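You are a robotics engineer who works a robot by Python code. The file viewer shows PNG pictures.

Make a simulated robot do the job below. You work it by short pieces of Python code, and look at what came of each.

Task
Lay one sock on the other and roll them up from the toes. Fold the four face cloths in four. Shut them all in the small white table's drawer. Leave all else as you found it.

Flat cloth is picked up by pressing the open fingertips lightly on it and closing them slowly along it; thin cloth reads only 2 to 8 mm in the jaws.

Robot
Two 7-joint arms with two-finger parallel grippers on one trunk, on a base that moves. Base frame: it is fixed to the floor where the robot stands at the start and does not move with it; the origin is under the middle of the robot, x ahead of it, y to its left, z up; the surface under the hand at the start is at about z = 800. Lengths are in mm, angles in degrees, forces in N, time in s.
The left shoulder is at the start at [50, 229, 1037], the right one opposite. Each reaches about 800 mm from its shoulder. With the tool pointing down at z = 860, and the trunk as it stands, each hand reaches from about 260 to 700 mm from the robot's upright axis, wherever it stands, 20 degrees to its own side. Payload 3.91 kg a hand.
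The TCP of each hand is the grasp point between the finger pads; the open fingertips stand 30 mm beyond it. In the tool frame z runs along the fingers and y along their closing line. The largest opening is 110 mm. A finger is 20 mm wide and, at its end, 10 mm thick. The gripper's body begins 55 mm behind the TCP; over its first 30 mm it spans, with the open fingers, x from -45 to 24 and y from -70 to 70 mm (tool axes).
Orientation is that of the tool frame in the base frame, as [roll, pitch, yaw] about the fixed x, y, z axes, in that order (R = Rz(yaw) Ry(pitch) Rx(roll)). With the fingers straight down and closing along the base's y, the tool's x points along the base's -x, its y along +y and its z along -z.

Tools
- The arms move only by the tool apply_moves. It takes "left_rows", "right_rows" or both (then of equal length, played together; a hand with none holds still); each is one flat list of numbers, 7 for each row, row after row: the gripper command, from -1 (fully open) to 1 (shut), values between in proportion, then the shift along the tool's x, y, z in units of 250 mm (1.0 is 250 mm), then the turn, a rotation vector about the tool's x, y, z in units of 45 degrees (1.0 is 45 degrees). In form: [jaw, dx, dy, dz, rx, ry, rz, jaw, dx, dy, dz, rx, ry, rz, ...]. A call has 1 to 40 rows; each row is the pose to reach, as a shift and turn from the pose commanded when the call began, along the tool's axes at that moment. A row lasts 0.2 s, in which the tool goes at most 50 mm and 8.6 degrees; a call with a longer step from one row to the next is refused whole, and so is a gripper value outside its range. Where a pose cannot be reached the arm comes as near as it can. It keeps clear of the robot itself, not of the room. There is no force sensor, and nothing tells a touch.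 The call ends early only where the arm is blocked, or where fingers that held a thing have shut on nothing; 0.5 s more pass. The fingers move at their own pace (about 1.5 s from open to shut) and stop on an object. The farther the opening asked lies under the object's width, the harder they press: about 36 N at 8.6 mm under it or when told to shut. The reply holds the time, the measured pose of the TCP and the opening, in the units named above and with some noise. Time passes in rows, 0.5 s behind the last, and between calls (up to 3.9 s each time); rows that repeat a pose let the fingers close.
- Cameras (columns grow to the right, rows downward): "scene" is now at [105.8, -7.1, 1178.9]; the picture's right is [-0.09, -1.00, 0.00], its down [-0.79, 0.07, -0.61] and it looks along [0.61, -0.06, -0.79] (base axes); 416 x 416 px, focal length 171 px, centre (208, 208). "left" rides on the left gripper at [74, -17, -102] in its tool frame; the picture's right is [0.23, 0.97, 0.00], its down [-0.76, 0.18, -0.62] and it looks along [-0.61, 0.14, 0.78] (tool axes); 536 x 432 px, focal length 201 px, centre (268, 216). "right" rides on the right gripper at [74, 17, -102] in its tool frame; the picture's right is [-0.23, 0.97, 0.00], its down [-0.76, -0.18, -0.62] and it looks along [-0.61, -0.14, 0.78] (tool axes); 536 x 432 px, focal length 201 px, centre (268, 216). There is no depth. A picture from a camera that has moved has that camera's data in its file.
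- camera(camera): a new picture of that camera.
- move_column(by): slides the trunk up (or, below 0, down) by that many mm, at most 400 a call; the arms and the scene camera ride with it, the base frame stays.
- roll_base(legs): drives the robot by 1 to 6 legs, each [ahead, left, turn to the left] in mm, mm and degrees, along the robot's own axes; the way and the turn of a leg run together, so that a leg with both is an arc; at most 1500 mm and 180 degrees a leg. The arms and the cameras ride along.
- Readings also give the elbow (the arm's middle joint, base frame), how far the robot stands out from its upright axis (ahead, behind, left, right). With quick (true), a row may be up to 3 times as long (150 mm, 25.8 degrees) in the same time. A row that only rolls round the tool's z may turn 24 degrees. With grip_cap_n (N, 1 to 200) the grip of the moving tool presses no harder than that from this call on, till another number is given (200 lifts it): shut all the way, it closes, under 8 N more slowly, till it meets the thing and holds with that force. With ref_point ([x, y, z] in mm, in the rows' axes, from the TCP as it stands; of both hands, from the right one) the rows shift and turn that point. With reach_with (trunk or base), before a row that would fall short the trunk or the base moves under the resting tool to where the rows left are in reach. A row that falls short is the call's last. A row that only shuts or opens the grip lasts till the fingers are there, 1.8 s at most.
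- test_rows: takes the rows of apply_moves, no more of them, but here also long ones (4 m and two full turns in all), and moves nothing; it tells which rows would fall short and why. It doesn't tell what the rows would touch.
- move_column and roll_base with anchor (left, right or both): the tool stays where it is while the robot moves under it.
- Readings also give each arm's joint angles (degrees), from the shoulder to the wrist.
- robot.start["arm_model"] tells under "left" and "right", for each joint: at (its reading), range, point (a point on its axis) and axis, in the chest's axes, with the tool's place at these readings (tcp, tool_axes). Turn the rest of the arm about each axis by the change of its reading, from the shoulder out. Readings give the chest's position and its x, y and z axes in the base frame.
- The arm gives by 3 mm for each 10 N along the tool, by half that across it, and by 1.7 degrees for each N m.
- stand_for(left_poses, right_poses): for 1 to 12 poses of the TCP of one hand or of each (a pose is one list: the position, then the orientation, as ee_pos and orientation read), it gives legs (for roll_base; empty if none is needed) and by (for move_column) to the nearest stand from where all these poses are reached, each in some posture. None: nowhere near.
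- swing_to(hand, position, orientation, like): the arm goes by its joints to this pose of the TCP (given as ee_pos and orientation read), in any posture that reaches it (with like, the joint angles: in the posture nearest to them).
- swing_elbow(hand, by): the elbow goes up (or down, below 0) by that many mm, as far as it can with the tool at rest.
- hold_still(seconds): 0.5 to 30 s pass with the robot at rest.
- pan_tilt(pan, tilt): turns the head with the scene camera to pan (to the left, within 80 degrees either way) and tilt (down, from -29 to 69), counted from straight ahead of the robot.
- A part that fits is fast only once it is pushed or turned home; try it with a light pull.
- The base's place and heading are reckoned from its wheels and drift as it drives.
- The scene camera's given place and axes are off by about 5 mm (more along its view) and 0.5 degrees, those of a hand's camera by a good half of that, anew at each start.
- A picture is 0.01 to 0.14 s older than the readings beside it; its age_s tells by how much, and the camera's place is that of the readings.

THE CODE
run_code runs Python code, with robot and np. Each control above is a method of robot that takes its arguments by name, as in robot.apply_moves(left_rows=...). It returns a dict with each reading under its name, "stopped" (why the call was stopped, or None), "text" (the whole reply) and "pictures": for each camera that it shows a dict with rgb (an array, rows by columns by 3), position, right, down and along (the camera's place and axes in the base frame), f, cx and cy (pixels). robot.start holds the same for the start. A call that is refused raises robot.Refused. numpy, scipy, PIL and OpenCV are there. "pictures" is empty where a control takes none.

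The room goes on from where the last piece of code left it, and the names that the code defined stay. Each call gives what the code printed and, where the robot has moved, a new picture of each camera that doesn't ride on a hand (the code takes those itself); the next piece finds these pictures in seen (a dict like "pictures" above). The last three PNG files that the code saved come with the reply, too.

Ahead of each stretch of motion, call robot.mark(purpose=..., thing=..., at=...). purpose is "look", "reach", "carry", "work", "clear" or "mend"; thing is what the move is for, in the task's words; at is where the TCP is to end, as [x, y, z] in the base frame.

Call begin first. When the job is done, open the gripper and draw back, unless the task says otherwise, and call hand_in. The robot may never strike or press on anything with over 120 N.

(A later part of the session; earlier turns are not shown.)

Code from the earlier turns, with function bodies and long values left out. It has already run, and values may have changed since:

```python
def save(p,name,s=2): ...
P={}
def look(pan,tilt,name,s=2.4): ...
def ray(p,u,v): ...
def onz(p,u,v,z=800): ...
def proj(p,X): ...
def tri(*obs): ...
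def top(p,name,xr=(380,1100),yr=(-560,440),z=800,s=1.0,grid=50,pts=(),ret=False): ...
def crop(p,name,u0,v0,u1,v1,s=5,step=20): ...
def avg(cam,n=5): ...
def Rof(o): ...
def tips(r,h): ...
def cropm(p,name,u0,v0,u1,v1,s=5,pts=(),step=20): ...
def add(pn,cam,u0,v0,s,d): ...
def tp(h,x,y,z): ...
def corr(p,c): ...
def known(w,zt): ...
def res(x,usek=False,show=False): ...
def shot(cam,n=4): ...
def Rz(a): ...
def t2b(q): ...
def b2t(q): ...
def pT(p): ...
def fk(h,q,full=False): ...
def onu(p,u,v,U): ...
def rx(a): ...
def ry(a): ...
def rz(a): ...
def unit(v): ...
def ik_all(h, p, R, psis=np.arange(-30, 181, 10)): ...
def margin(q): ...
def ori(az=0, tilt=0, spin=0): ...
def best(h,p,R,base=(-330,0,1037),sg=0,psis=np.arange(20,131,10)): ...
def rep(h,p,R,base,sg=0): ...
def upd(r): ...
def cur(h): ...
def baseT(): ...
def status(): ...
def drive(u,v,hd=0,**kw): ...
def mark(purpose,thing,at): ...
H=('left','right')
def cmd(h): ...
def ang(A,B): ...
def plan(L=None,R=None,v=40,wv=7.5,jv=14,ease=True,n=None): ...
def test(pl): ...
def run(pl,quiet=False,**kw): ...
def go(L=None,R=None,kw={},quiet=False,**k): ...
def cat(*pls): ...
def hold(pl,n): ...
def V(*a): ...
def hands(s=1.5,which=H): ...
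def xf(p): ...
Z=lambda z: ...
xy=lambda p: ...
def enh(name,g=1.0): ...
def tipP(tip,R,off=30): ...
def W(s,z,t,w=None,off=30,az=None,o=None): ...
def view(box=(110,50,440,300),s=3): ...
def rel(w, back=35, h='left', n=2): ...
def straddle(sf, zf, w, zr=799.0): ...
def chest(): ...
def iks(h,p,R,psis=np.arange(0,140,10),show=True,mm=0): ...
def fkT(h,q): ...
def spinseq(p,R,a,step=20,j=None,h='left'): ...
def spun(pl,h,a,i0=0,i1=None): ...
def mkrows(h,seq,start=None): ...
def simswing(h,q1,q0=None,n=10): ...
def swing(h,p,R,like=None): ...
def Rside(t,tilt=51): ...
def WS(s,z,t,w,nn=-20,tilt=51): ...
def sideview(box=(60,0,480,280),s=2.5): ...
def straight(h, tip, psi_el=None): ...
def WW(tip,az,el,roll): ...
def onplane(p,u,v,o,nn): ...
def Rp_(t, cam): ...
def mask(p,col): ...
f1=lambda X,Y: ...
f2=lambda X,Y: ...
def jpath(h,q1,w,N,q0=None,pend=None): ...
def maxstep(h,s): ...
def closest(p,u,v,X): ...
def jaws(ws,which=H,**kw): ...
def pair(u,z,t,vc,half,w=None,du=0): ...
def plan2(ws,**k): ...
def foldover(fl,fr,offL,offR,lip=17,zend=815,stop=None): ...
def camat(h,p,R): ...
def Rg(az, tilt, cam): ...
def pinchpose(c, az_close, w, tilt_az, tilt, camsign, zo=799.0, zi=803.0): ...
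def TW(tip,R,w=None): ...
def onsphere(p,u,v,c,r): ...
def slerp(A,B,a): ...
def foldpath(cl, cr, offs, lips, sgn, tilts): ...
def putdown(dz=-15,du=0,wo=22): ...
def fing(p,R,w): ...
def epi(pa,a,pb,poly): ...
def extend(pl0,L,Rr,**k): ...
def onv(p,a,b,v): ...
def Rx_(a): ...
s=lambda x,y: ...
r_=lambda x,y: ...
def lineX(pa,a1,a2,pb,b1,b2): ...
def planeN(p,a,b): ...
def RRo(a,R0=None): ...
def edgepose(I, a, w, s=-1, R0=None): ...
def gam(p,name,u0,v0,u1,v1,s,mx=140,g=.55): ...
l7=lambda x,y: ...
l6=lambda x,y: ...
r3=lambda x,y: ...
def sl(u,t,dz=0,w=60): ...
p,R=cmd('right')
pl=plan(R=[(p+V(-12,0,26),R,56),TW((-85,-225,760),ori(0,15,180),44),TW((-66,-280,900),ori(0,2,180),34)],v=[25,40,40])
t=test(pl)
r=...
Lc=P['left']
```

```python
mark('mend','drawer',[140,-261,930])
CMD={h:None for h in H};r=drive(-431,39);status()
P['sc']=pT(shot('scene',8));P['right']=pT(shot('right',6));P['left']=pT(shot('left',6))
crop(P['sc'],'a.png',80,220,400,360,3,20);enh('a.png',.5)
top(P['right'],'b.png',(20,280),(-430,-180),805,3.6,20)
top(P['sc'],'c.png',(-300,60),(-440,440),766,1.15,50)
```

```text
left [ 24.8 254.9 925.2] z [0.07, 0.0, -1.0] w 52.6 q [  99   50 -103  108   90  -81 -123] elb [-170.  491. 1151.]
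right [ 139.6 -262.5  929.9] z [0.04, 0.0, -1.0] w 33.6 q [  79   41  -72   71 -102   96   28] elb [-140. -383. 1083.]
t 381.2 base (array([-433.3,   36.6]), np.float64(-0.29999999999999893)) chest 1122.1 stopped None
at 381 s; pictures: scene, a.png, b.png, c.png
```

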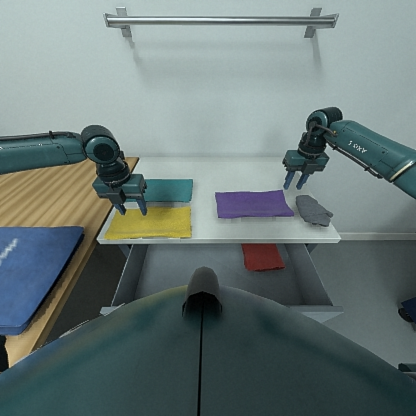

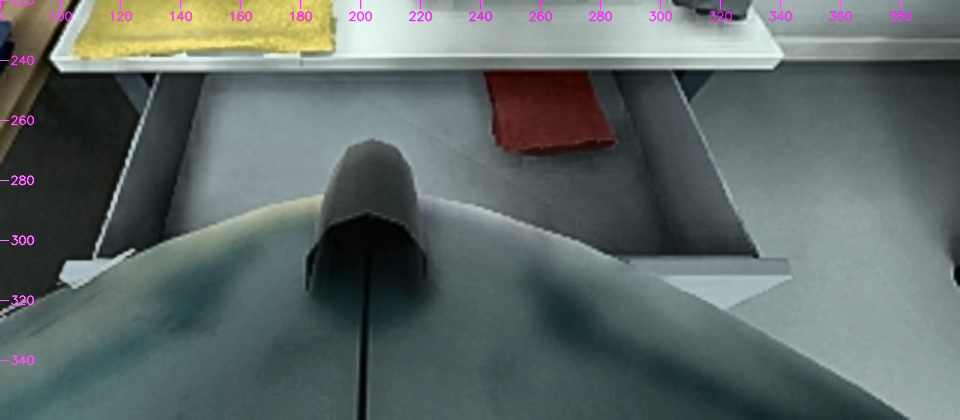

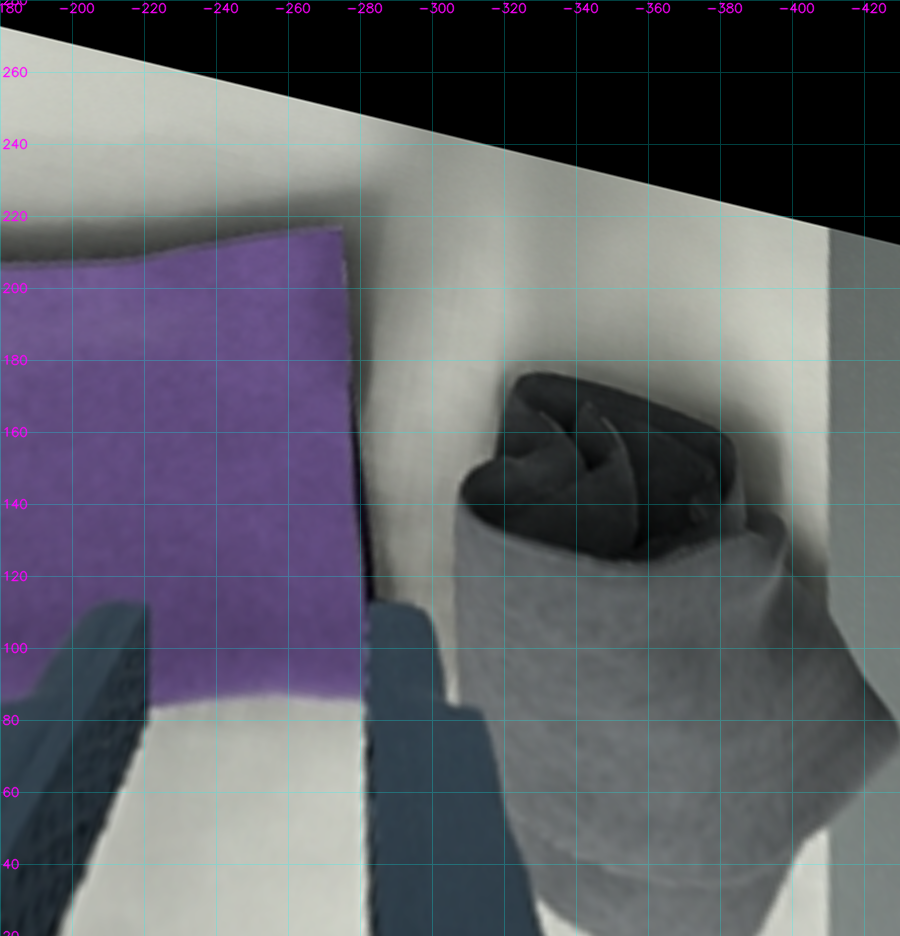

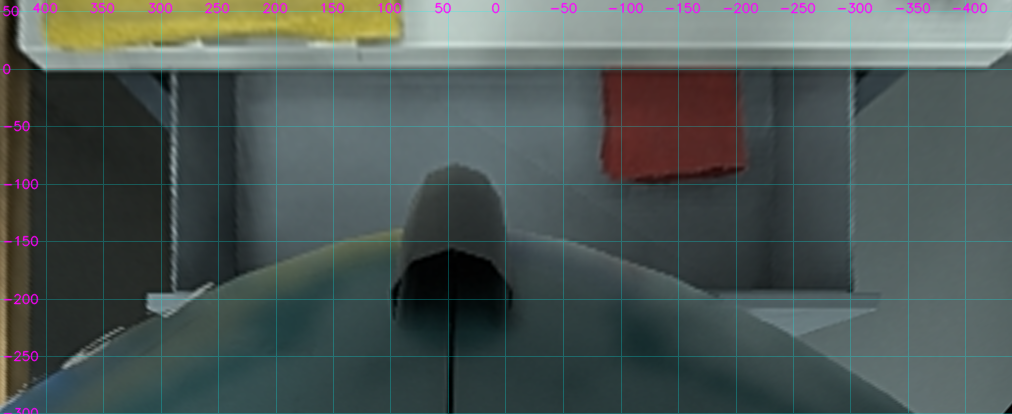

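```python
RV=ori(0,0,180);I=V(156,-248,806)
pl=plan(R=[edgepose(I+V(0,2,30),10,33,1,RV),edgepose(I,10,33,1,RV)],v=[30,11]);t=test(pl)
if 'every row' in t['text']:
    mark('reach','purple face cloth',pl['right'][-1][0]);run(pl)
P['right']=pT(shot('right',6));gam(P['right'],'a.png',170,40,380,260,4,200,.7)
```

```text
7 rows: every row is in reach
right [ 156.1 -269.1  838.2] err [0.1 0.4 5.5] 0.2deg w 33.6 q [ 70  37 -70  55 -98  85  15]
at 383 s; pictures: scene, a.png
```

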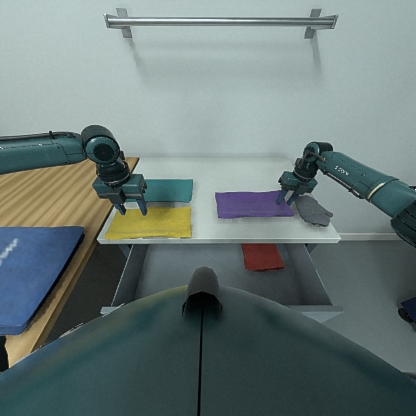

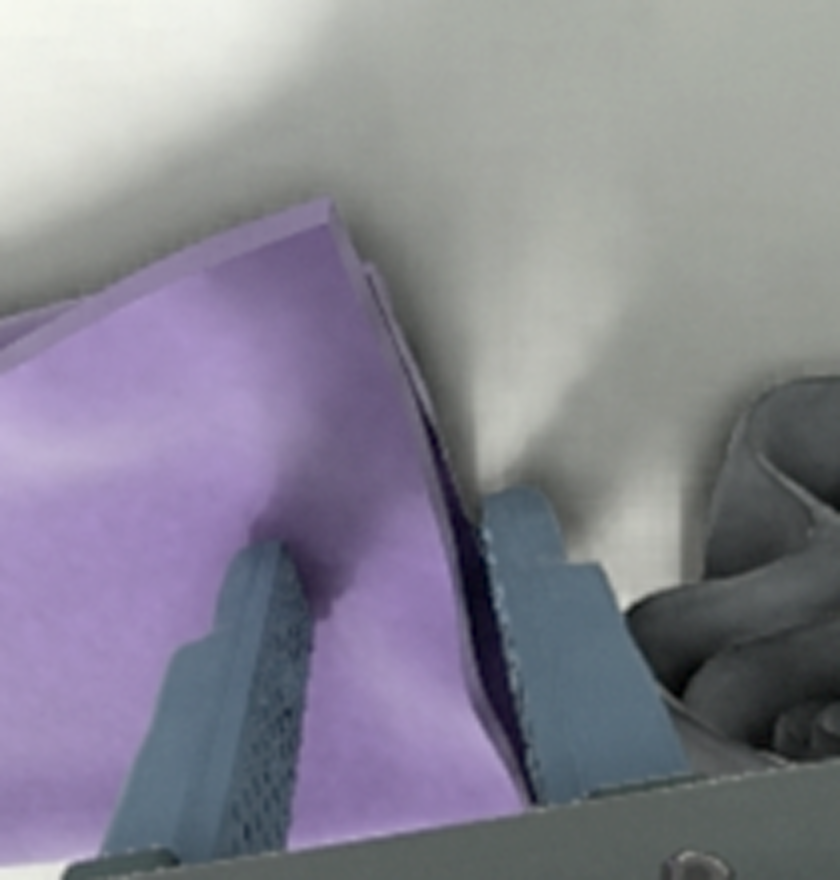

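```python
I2=I+V(0,-.5,3.4)
p_,R_,_=edgepose(I2,16,7,1,RV)
run({'right':[edgepose(I2,a,w,1,RV) for a,w in((12.5,27),(15.5,21),(16,14))]+[(p_,R_,0),(p_,R_,0)]})
P['right']=pT(shot('right',6));gam(P['right'],'a.png',170,40,380,260,4,200,.7)
P['sc']=pT(shot('scene',6));crop(P['sc'],'b.png',250,170,330,230,11,10);enh('b.png',.4)
```

```text
right [ 156.5 -260.4  837.8] err [ 0.5 -0.2  0.5] 0.2deg w 9.5 q [ 69  37 -67  54 -93  84  13]
at 384 s; pictures: scene, a.png, b.png
```

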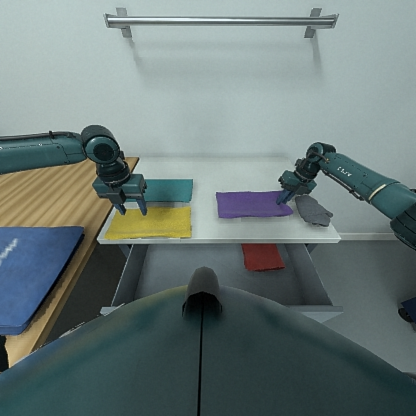

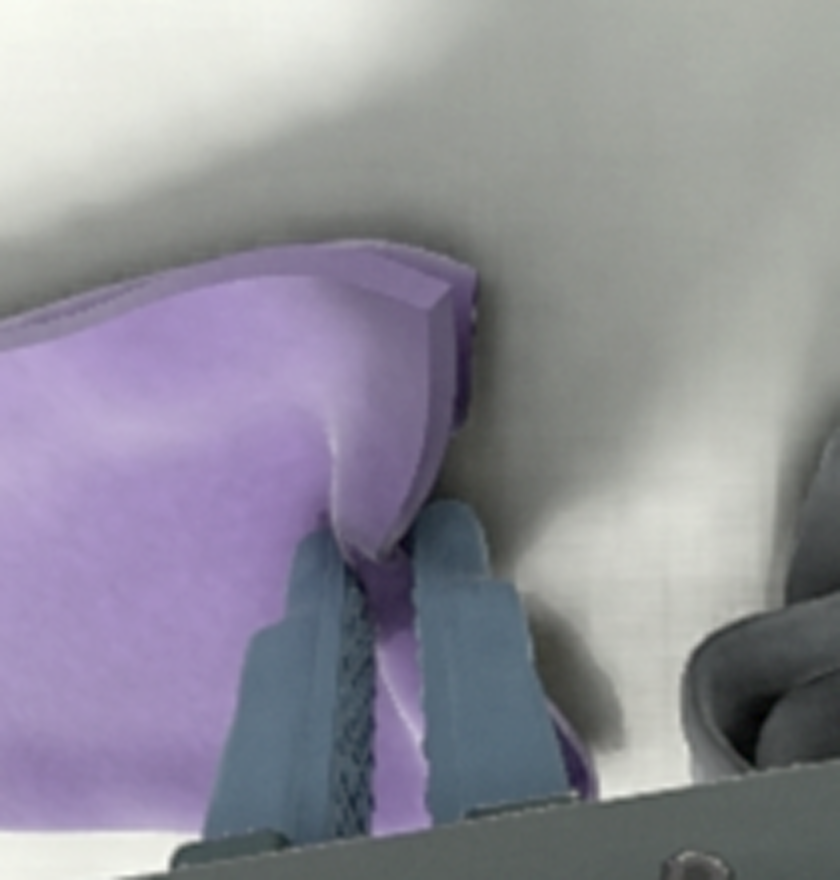

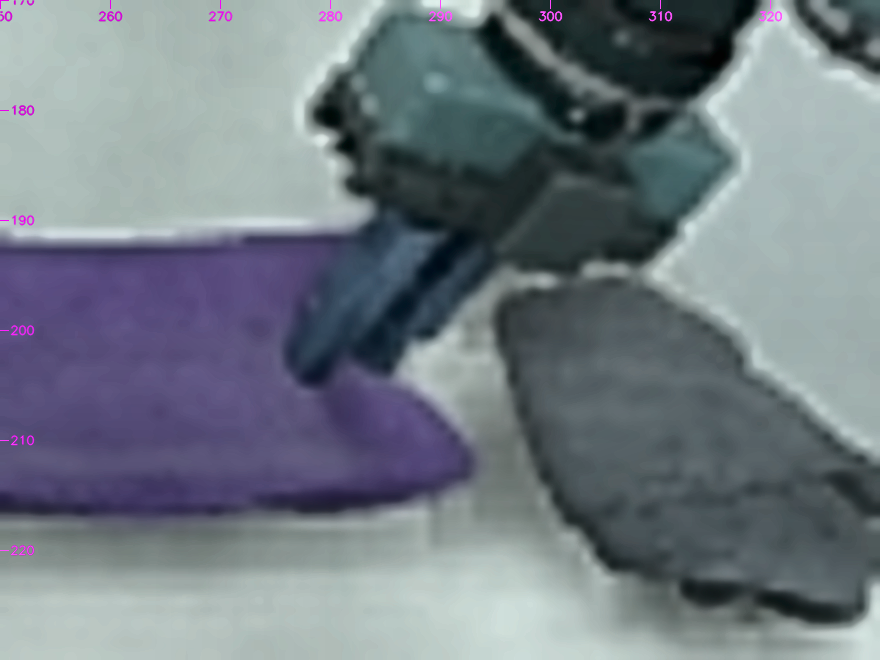

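```python
def RT(roll,tilt=0): return Rx_(roll)@ori(0,tilt,180)
pl=plan(R=[TW((156,-240,860),RT(14)),TW((150,-185,980),RT(10,4)),TW((120,-140,1062),RT(6,10)),TW((-40,-150,1066),RT(6,12)),TW((-100,-155,1045),RT(6,8))],v=[28,40,40,40,28]);t=test(pl)
if 'every row' in t['text']:
    mark('carry','purple face cloth',pl['right'][-1][0]);run(pl)
```

```text
16 rows: every row is in reach
right [-104.8 -157.9 1074. ] err [-0.7  0.2 -0.5] 0.3deg w 9.5 q [ 96  58 -65 132 -73 102  77]
at 388 s; pictures: scene
```

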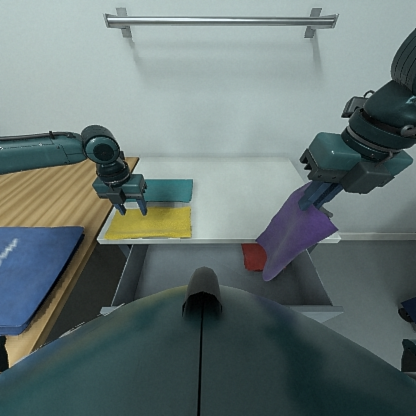

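```python
P['sc']=pT(shot('scene',4));crop(P['sc'],'a.png',200,120,380,320,4.8,20);enh('a.png',.3)
hands(1.5)
```

```text
at 390 s; pictures: a.png, h.png
```

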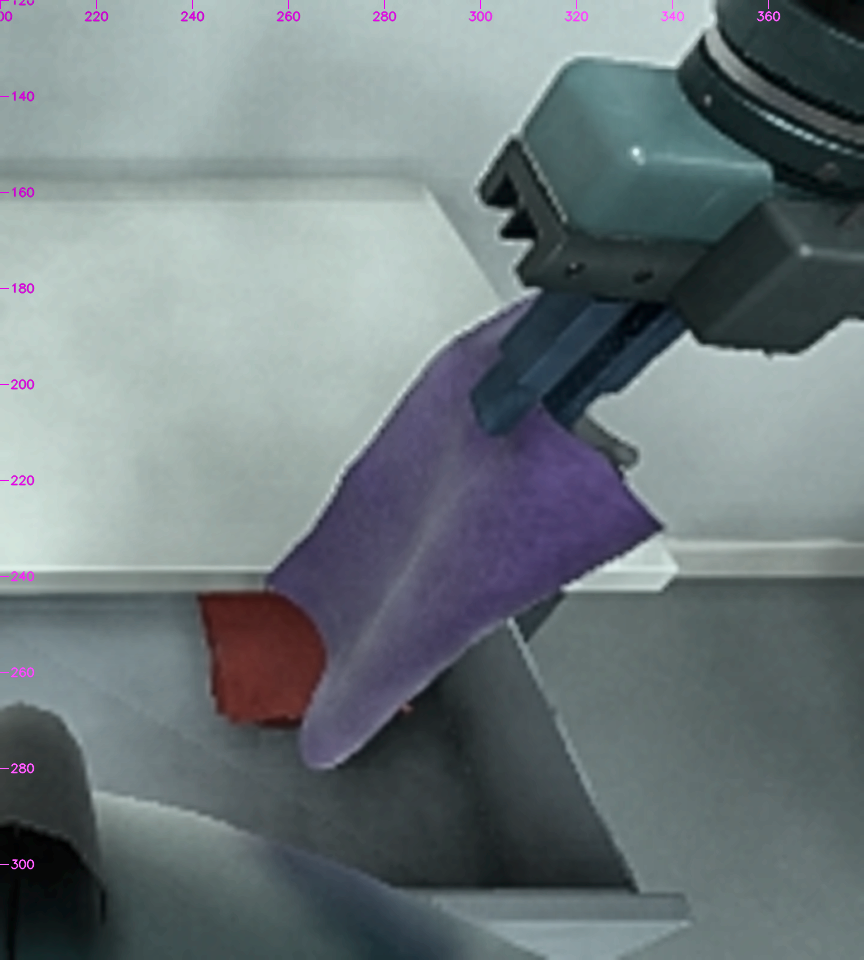

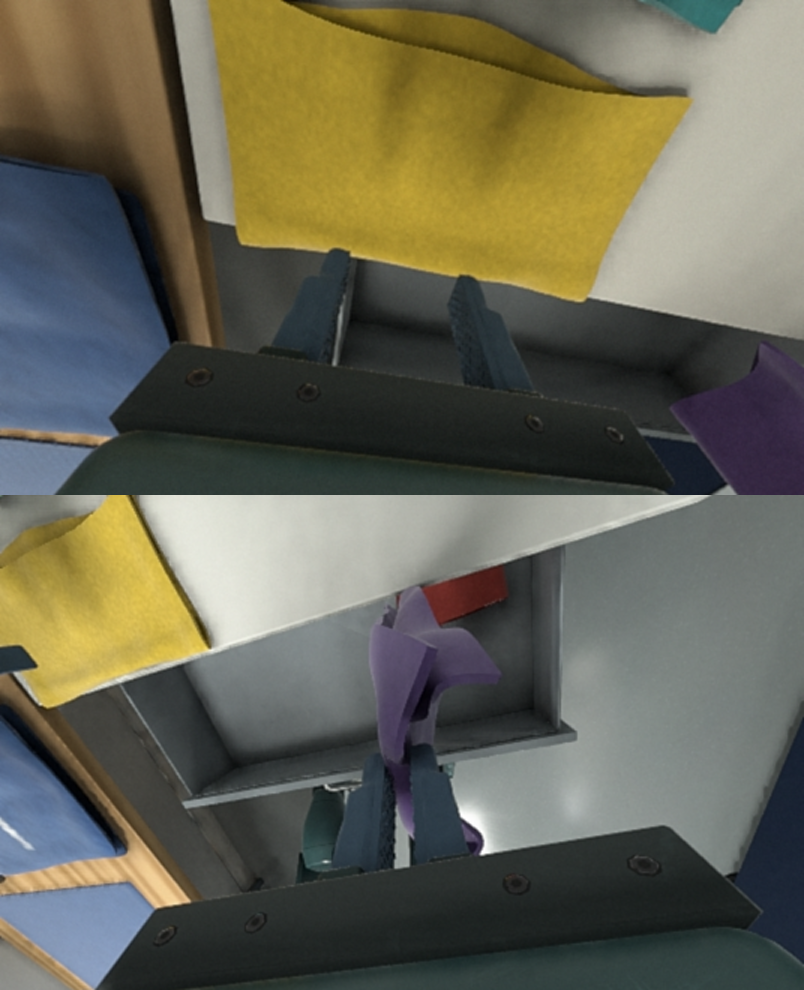

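```python
Lc,Rc,Sc=P['left'],P['right'],P['sc'];r15=lambda x,y:(x/1.5,(y-495)/1.5)
print('far',tri((Sc,255.7,241),(Lc,763/1.5,343/1.5)),'near',tri((Sc,265,279.5),(Lc,671/1.5,408/1.5)))
print('floor corners',onz(Rc,*r15(229,765),626),onz(Rc,*r15(533,706),626),'red',onz(Rc,*r15(441,624),635),onz(Rc,*r15(507,598),635))
print('panel',onz(Rc,*r15(577,739),766),onz(Rc,*r15(184,807),766),'edge',onz(Rc,*r15(560,546),799))
```

```text
far (array([ -11.8, -124. ,  800. ]), [0.2, 0.2]) near (array([-130.5, -129.9,  783.7]), [0.4, 0.4])
floor corners [-181.4  303.8  626. ] [-187.5 -303.5  626. ] red [ -38.1 -174.4  635. ] [ -29.5 -269.7  635. ]
panel [-204.9 -325.8  766. ] [-203.9  310.7  766. ] edge [  -7.9 -291.6  799. ]
at 390 s; pictures: none, as the robot has not moved
```

```python
E=-143;ZF=626
def lp(u,E,s,x,h,roll,tilt=0): return TW((u,E+s*x,ZF+h),RT(-s*roll,tilt))
ws=[TW((-108,-152,1020),RT(6,1)),lp(-112,E,-1,10,280,8),lp(-113,E,-1,30,246,12),lp(-113,E,-1,70,200,16),lp(-113,E,-1,110,154,12),lp(-113,E,-1,132,124,2)]
pl=plan(R=ws,v=[16,32,24,24,24,20]);t=test(pl)
if 'every row' in t['text']:
    mark('work','purple face cloth',ws[-1][0]);run(pl)
P['sc']=pT(shot('scene',4));crop(P['sc'],'a.png',220,220,360,330,6.5,20);enh('a.png',.4)
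P['right']=pT(shot('right',4));gam(P['right'],'b.png',0,0,536,300,1.8,170,.7)
P['left']=pT(shot('left',4));gam(P['left'],'c.png',340,190,536,320,4.5,170,.6)
```

```text
15 rows: every row is in reach
right [-113.1 -276.1  779.8] err [-0.1 -0.  -0.2] 0.3deg w 9.0 q [  57   77  -86  124 -112   69   50]
at 394 s; pictures: scene, a.png, b.png, c.png
```

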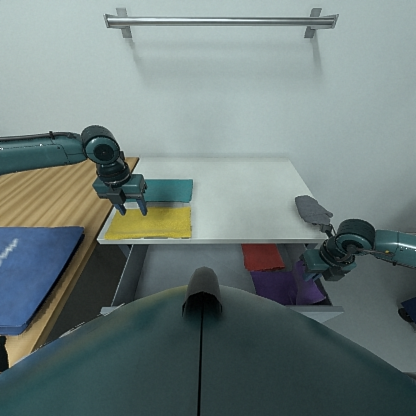

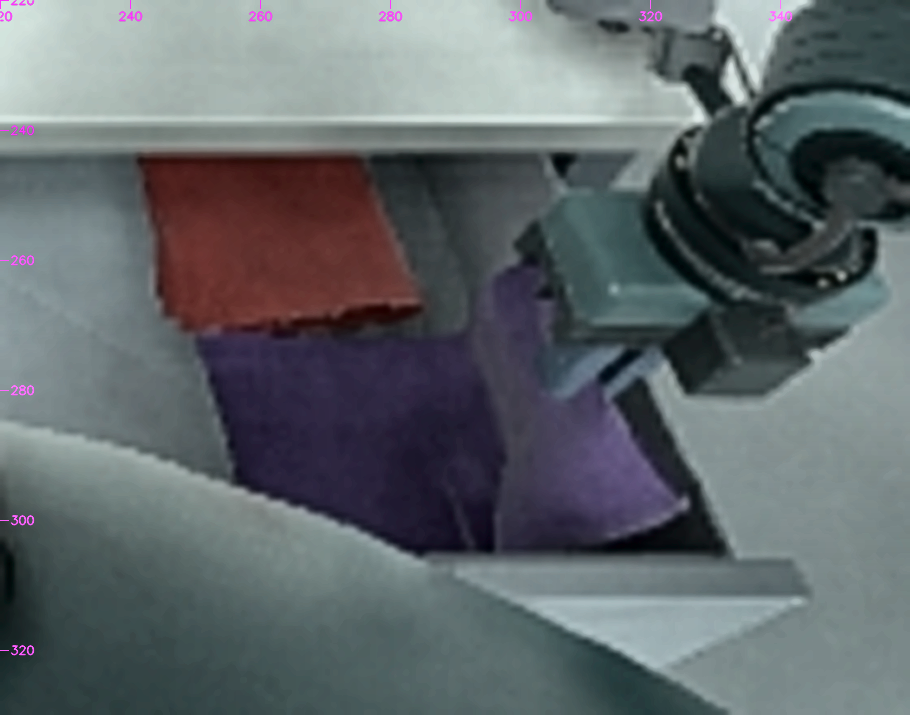

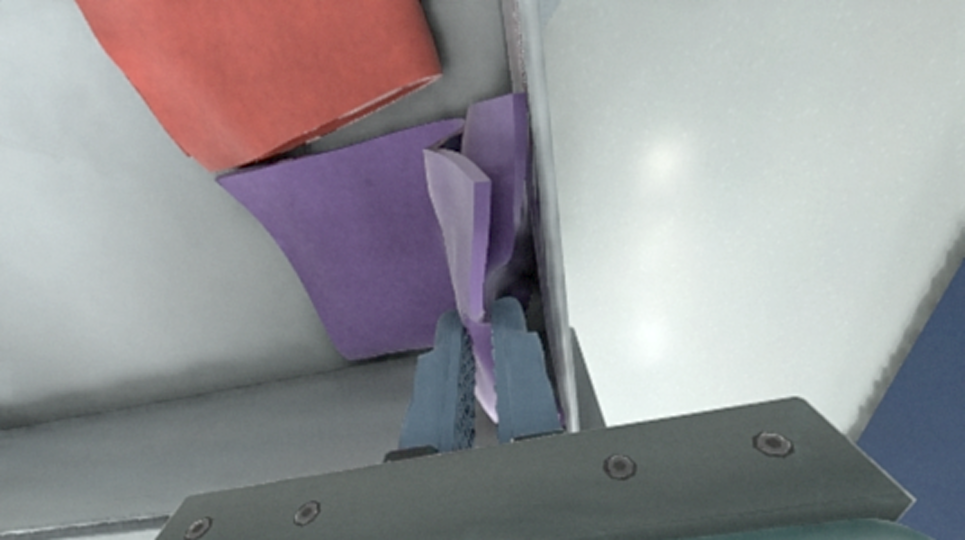

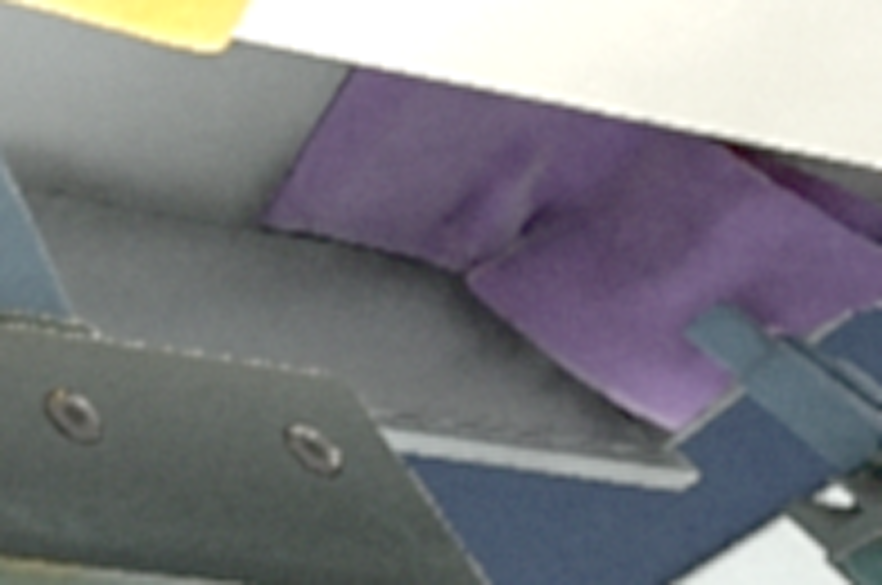

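```python
Lc,Rc,Sc=P['left'],P['right'],P['sc']
cf=onz(Rc,*r_(216,178),632);cn=onz(Rc,*r_(347,359),636);cm=onz(Rc,*r_(290,262),632);print(cf,cm,cn)
print('kink',onz(Lc,340+465/4.5,190+270/4.5,636),onz(Sc,296.5,304,640),'near end L',onz(Lc,340+265/4.5,190+225/4.5,634))
Em=(cf[1]+cm[1]+cn[1])/3;um=(cf[0]+cn[0])/2;print(Em,um)
ws=[lp(-113,Em,-1,104,110,-10),lp(-113,Em,-1,70,82,-20),lp(-113,Em,-1,44,50,-27)]
pl=plan(R=ws,v=20,wv=6);t=test(pl)
if 'every row' in t['text']: run(pl)
P['sc']=pT(shot('scene',4));crop(P['sc'],'a.png',220,220,360,330,6.5,20);enh('a.png',.4)
P['right']=pT(shot('right',4));gam(P['right'],'b.png',0,0,536,300,1.8,170,.7)
P['left']=pT(shot('left',4));gam(P['left'],'c.png',340,190,536,320,4.5,170,.6)
```

```text
[ -41.2 -122.9  632. ] [ -96.7 -138.9  632. ] [-176.8 -143.4  636. ]
kink [-185.4 -291.4  636. ] [-154.2 -264.9  640. ] near end L [-179.4 -150.6  634. ]
-135.05559248345207 -109.03510522081143
8 rows: every row is in reach
right [-113.5 -165.1  702.9] err [-0.5  0.3  0.2] 0.1deg w 9.2 q [  54   36  -99  110 -132  101   82]
at 397 s; pictures: scene, a.png, b.png, c.png
```

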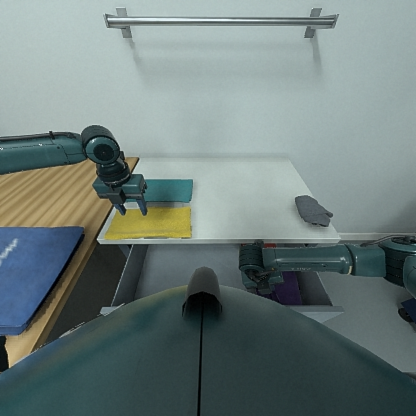

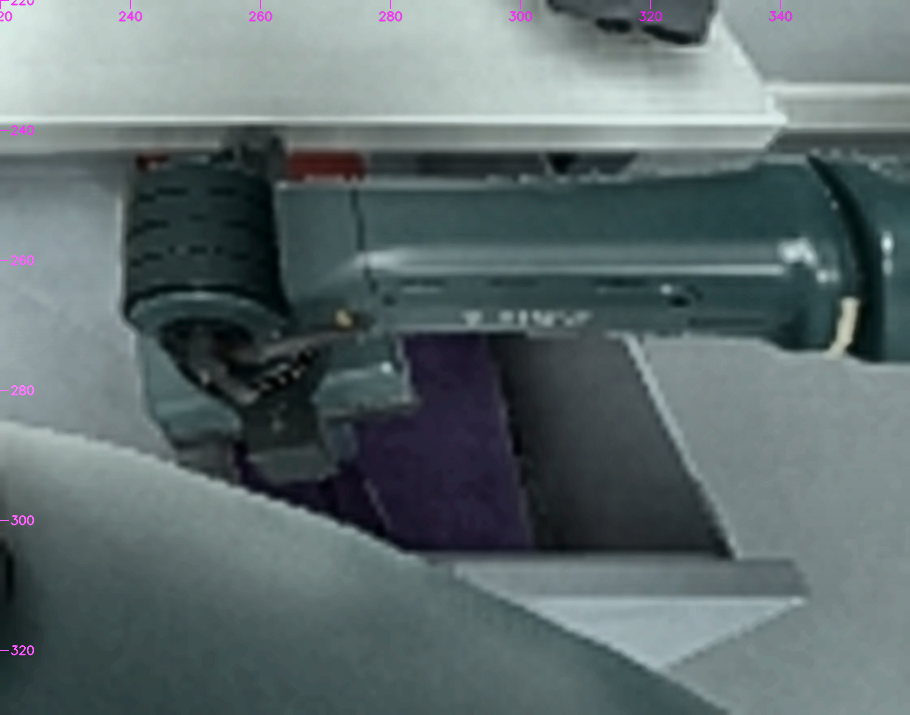

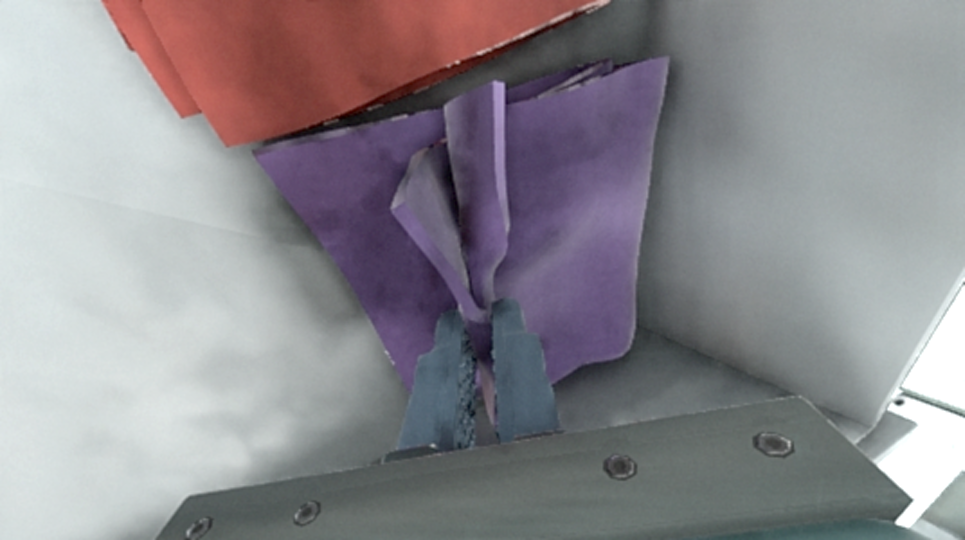

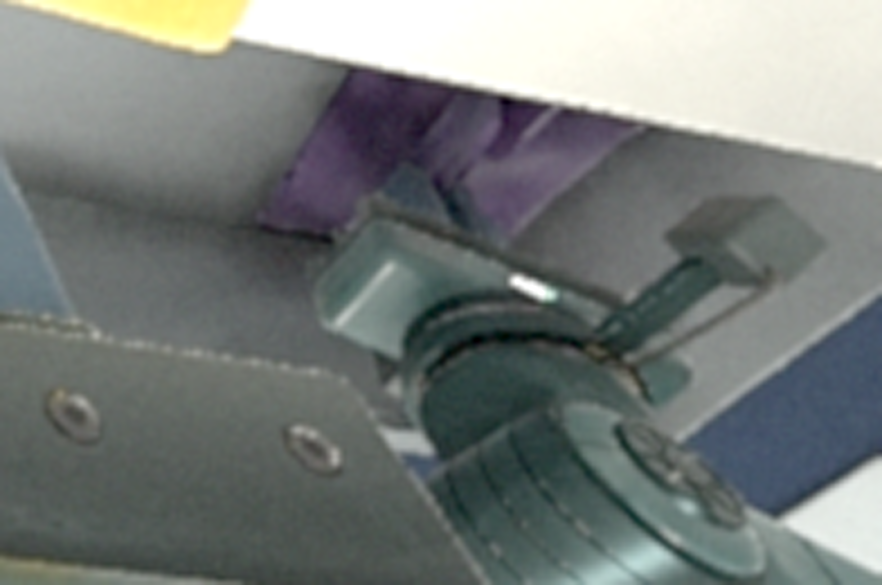

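```python
Lc,Rc,Sc=P['left'],P['right'],P['sc'];status()
print('end',onz(Rc,*r_(251,152),632),onz(Rc,*r_(340,275),632),onz(Rc,*r_(408,392),634))
print('fold',tri((Rc,*r_(668,58)),(Sc,295.5,271.5)),[onz(Rc,*r_(636,330),z) for z in(640,655)],[onz(Rc,*r_(668,58),z) for z in(640,655)])
print('far edge',onz(Rc,*r_(520,103),650),onz(Rc,*r_(445,110),634))
```

```text
left [ 24.8 254.8 924.9] z [0.07, 0.0, -1.0] w 52.6 q [  99   50 -103  108   90  -80 -123] elb [-170.  491. 1152.]
right [-113.5 -165.1  702.9] z [-0.0, -0.46, -0.89] w 9.2 q [  54   36  -99  110 -132  101   82] elb [-170. -359.  967.]
t 396.6 base (array([-433.4,   36.6]), np.float64(-0.29999999999999893)) chest 1122.3 stopped None
end [ -38.6 -132.2  632. ] [ -85.  -140.4  632. ] [-151.1 -145.   634. ]
fold (array([ -47.9, -295.6,  652.8]), [0.2, 0.2]) [array([-182.8, -296.4,  640. ]), array([-169.3, -280.9,  655. ])] [array([ -48.3, -310.1,  640. ]), array([ -47.7, -293.3,  655. ])]
far edge [ -47.3 -225.8  650. ] [ -42.9 -202.7  634. ]
at 397 s; pictures: none, as the robot has not moved
```

```python
def release(tip,s,roll,tilt=0,wo=30):
    # s: direction along v from the open end toward the fold
    R0=ori(0,tilt,180);I=V(*tip)+V(0,s*4,2)
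    return [edgepose(I,roll,16,s,R0),edgepose(I+Z(2),roll-3,26,s,R0),edgepose(I+Z(3),roll-5,wo,s,R0),edgepose(I+V(0,-s*6,14),roll-6,wo,s,R0),edgepose(I+V(0,-s*18,32),roll-10,wo,s,R0),edgepose(I+V(0,-s*22,62),roll-16,wo,s,R0),edgepose(I+V(0,-s*16,92),roll-23,wo,s,R0)]
tipE=V(-111,-168,651)
pl=plan(R=[TW(tipE,RT(-30))],v=10,ease=False);pl['right']+=release(tipE,-1,30);t=test(pl)
if 'every row' in t['text']:
    mark('clear','purple face cloth',pl['right'][-1][0]);run(pl)
P['right']=pT(shot('right',4));gam(P['right'],'a.png',0,0,536,300,1.8,170,.7);top(P['right'],'b.png',(-210,0),(-330,-90),645,4,20);enh('b.png',.4)
P['left']=pT(shot('left',4));gam(P['left'],'c.png',340,190,536,320,4.5,170,.6)
```

```text
10 rows: every row is in reach
right [-111.3 -137.8  772.4] err [-0.3 -0.4 -0.5] 0.4deg w 29.7 q [  58   46  -89  123 -122   91   79]
at 400 s; pictures: scene, a.png, b.png, c.png
```

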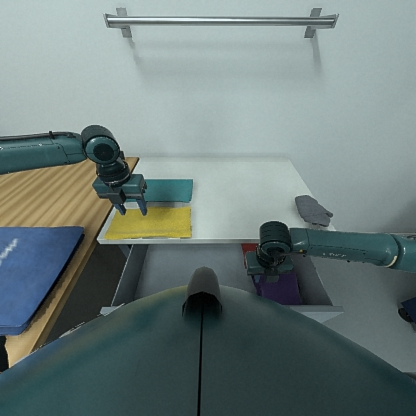

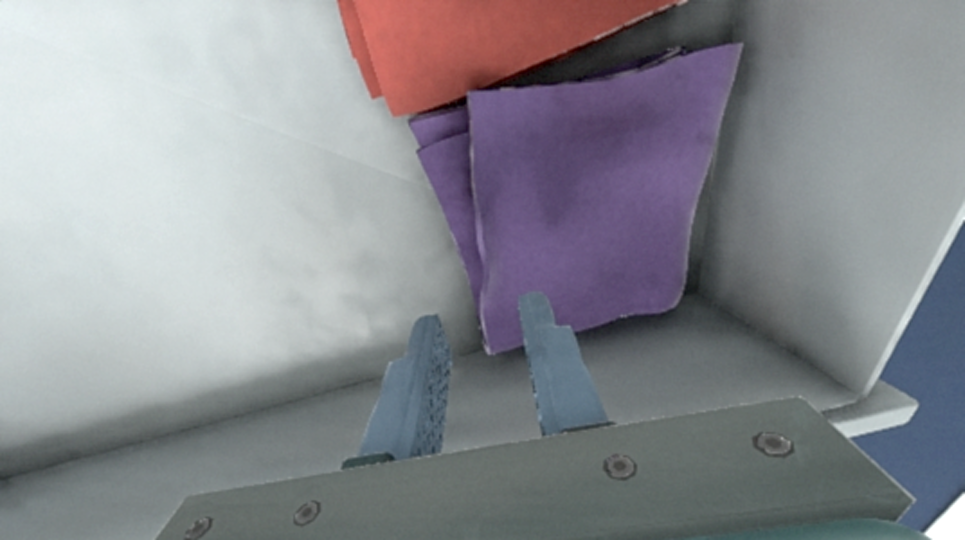

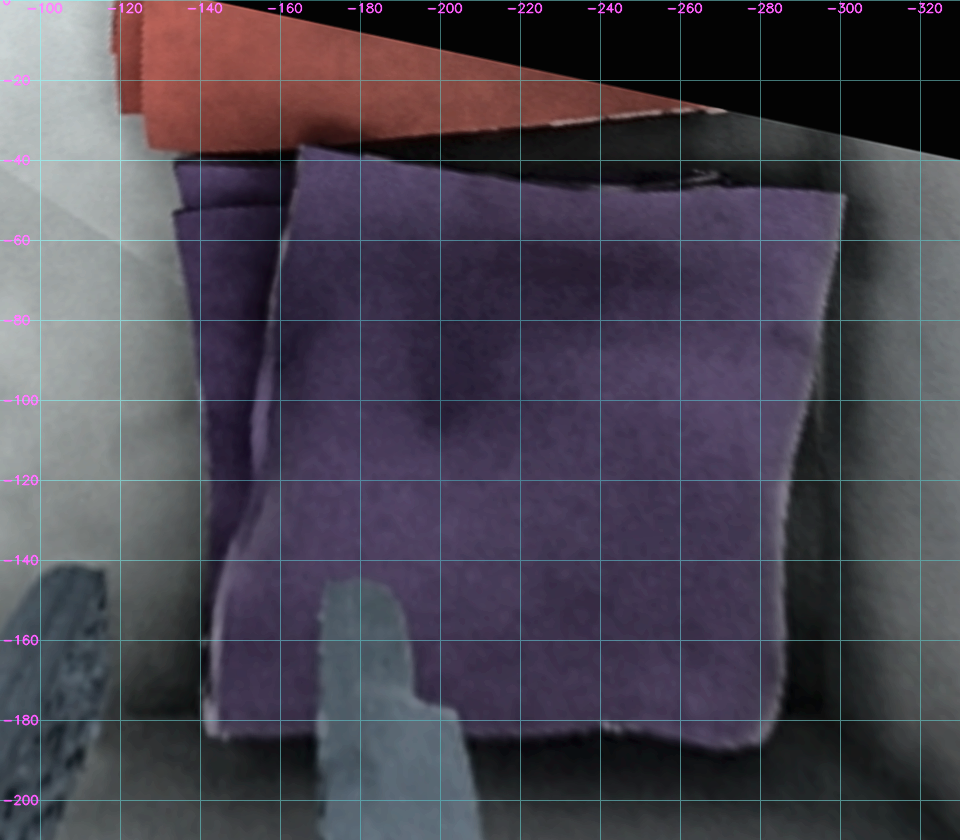

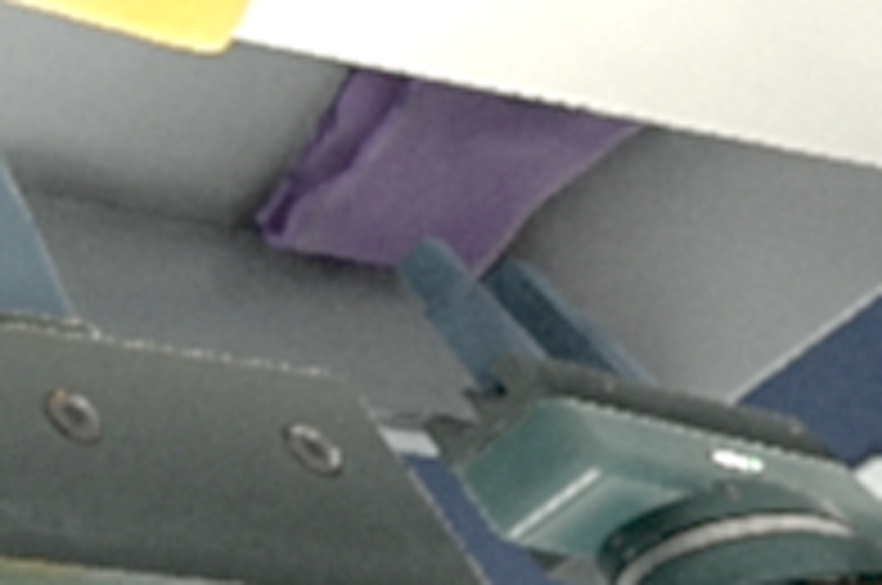

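```python
RT20=ori(0,20,180)
L=[TW((110,300,900),ori(0,10,180),42),edgepose(V(232,346,868),8,34,-1,RT20)]
Rr=[TW((-85,-230,890),RT(-2),60),TW((75,-345,925),RT(0),100)]
pl=plan(L,Rr,v=42);pl2={'left':pl['left']+[edgepose(V(246,348,810),16,33,-1,RT20)]};t=test(pl);t2=test(pl2)
if 'every row' in t['text']:
    mark('reach','teal face cloth',[246,362,836]);run(pl)
    P['left']=pT(shot('left',6));top(P['left'],'a.png',(130,360),(230,440),805,4,20)
    hands(1.5)
```

```text
11 rows: every row is in reach
12 rows: left hand would fall short: row 12 (row 12: joint 7 at its end (1 is at the shoulder); short by 15.0 mm and 2.0 degrees; another posture of the arm reaches the last pose; with reach_with the robot looks for a place from which the rows are in reach)
left [221.6 366.6 893.1] err [-0.1 -0.1 -0.5] 0.3deg w 34.7 q [  87   41  -96   57   94  -61 -163]
right [  74.5 -346.5  954.8] err [-0.5 -1.5 -0.2] 0.1deg w 100.2 q [ 80  58 -71  83 -97 100  23]
at 402 s; pictures: scene, a.png, h.png
```

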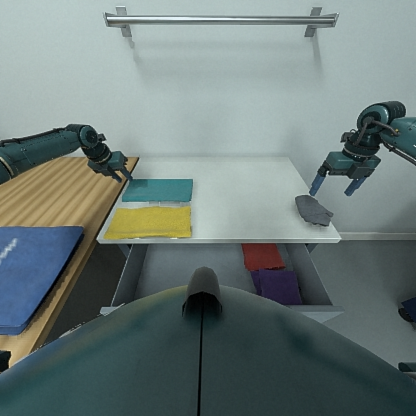

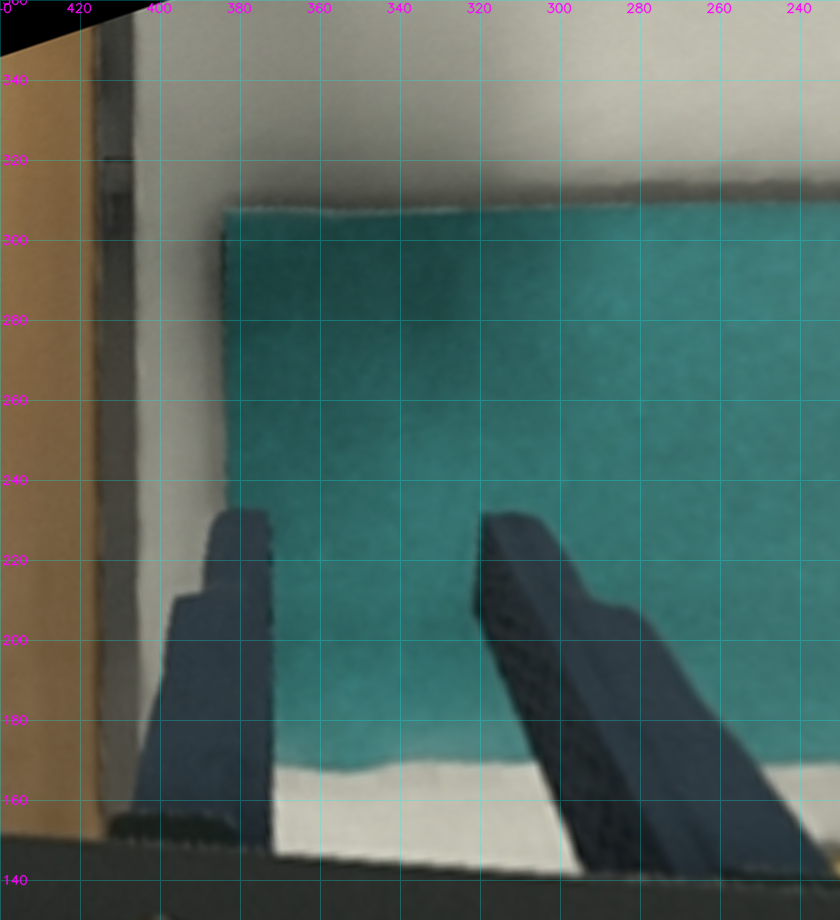

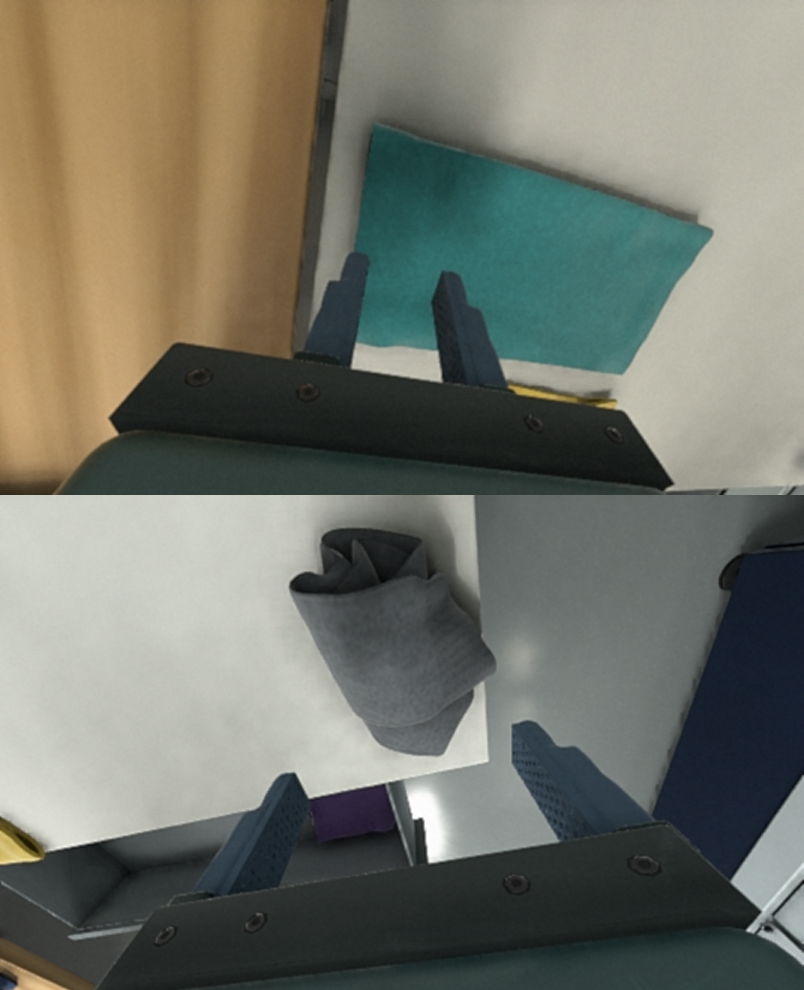

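```python
I=V(240,352,809)
for tilt,yaw in((20,0),(16,0),(16,6),(20,8)):
    R0=ori(yaw,tilt,180+yaw);print(tilt,yaw)
    e=edgepose(I,16,7,-1,R0);iks('left',e[0],e[1],[70,90,110])
    pl=plan([edgepose(I+Z(30),10,33,-1,R0),edgepose(I,10,33,-1,R0),e],v=[30,11,5]);test(pl)
```

```text
20 0
70 [ 67  36 -62  46 -99  66   7] [-135.  431. 1029.]
90 [ 77  38 -86  46 -81  58   7] [-130.  439. 1063.]
110 [  86   37 -110   46  -60   50    3] [-121.  434. 1097.]
7 rows: every row is in reach
16 0
70 [ 71  32 -64  38 -97  70   2] [-120.  413. 1038.]
90 [ 78  33 -87  38 -78  63   2] [-116.  419. 1065.]
110 [  85   32 -110   38  -58   57   -1] [-110.  415. 1092.]
7 rows: left hand would fall short: row 3, 4, 5, 6, 7 (row 3: joint 7 at its end (1 is at the shoulder); short by 14.0 mm and 0.0 degrees; another posture of the arm reaches the last pose; with reach_with the robot looks for a place from which the rows are in reach)
16 6
70 [  71   32  -64   39   81  -70 -170] [-120.  412. 1038.]
70 [ 71  32 -64  39 -99  70  10] [-120.  412. 1038.]
90 [  78   33  -87   39  100  -63 -170] [-116.  418. 1066.]
90 [ 78  33 -87  39 -80  63  10] [-116.  418. 1066.]
110 [  86   32 -110   39  -60   57    7] [-110.  415. 1094.]
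7 rows: every row is in reach
20 8
70 [  68   35  -63   48   77  -66 -163] [-133.  429. 1029.]
70 [  68   35  -63   48 -103   66   17] [-133.  429. 1029.]
90 [  77   37  -87   48   95  -58 -162] [-128.  437. 1064.]
90 [ 77  37 -87  48 -85  58  18] [-128.  437. 1064.]
110 [  87   36 -111   48  115  -50 -165] [-120.  433. 1099.]
110 [  87   36 -111   48  -65   50   15] [-120.  433. 1099.]
7 rows: every row is in reach
at 402 s; pictures: scene
```

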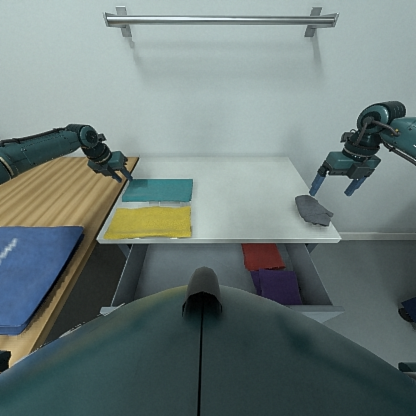

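```python
R0=ori(3,20,183);I=V(243,353,809.5)
pl=plan([edgepose(I+Z(28),10,34,-1,R0),edgepose(I,10,34,-1,R0)],v=[30,11]);t=test(pl)
if 'every row' in t['text']: run(pl)
P['left']=pT(shot('left',6));gam(P['left'],'a.png',160,40,370,260,4,200,.7)
```

```text
5 rows: every row is in reach
left [232.4 374.2 836.8] err [-0.3  0.   2.4] 0.3deg w 33.6 q [  81   37  -95   47   97  -56 -167]
at 404 s; pictures: scene, a.png
```

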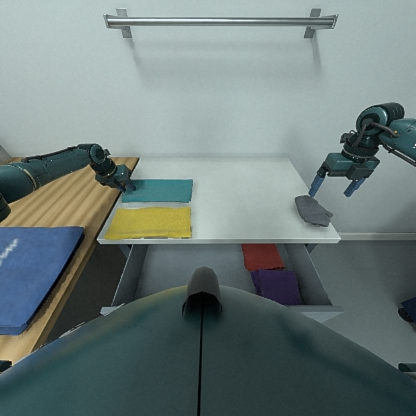

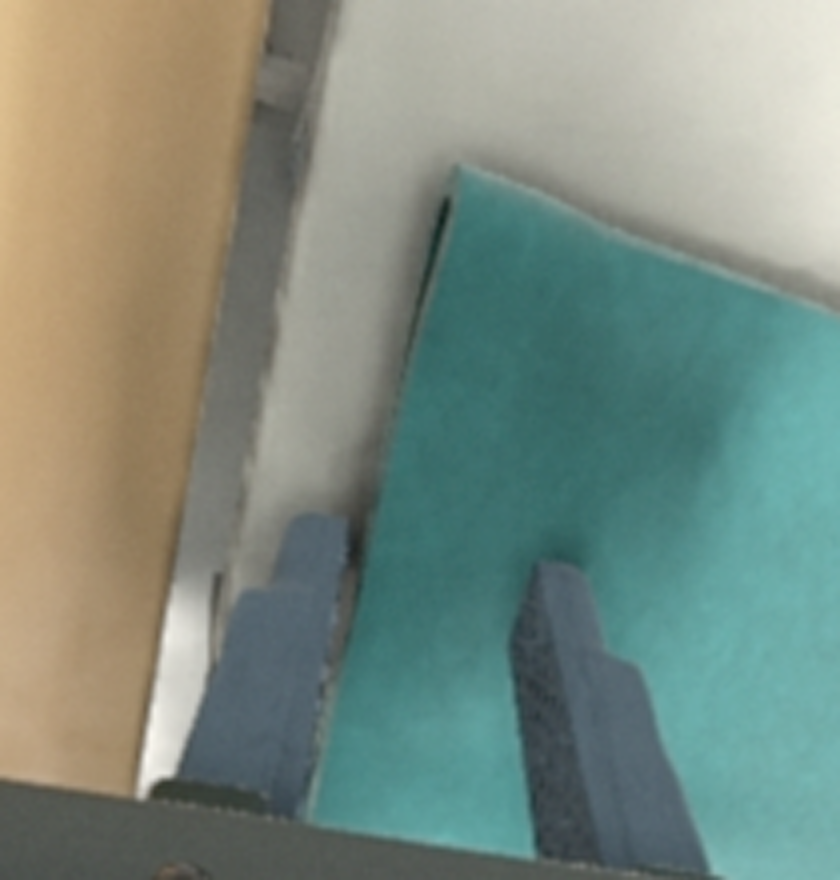

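```python
I2=I+V(0,.5,0)
p_,R_,_=edgepose(I2,17,7,-1,R0)
pl={'left':[edgepose(I2,a,w,-1,R0) for a,w in((12.5,28),(15,22),(17,16))]+[(p_,R_,0),(p_,R_,0),(p_,R_,0)]};t=test(pl)
if 'every row' in t['text']: run(pl)
P['left']=pT(shot('left',6));gam(P['left'],'a.png',160,40,370,260,4,200,.7)
P['sc']=pT(shot('scene',6));crop(P['sc'],'b.png',100,160,170,215,12,10);enh('b.png',.4)
```

```text
6 rows: every row is in reach
left [233.2 364.7 836.9] err [0.4 0.2 1.3] 0.4deg w 7.6 q [  78   37  -90   44  103  -56 -172]
at 405 s; pictures: scene, a.png, b.png
```

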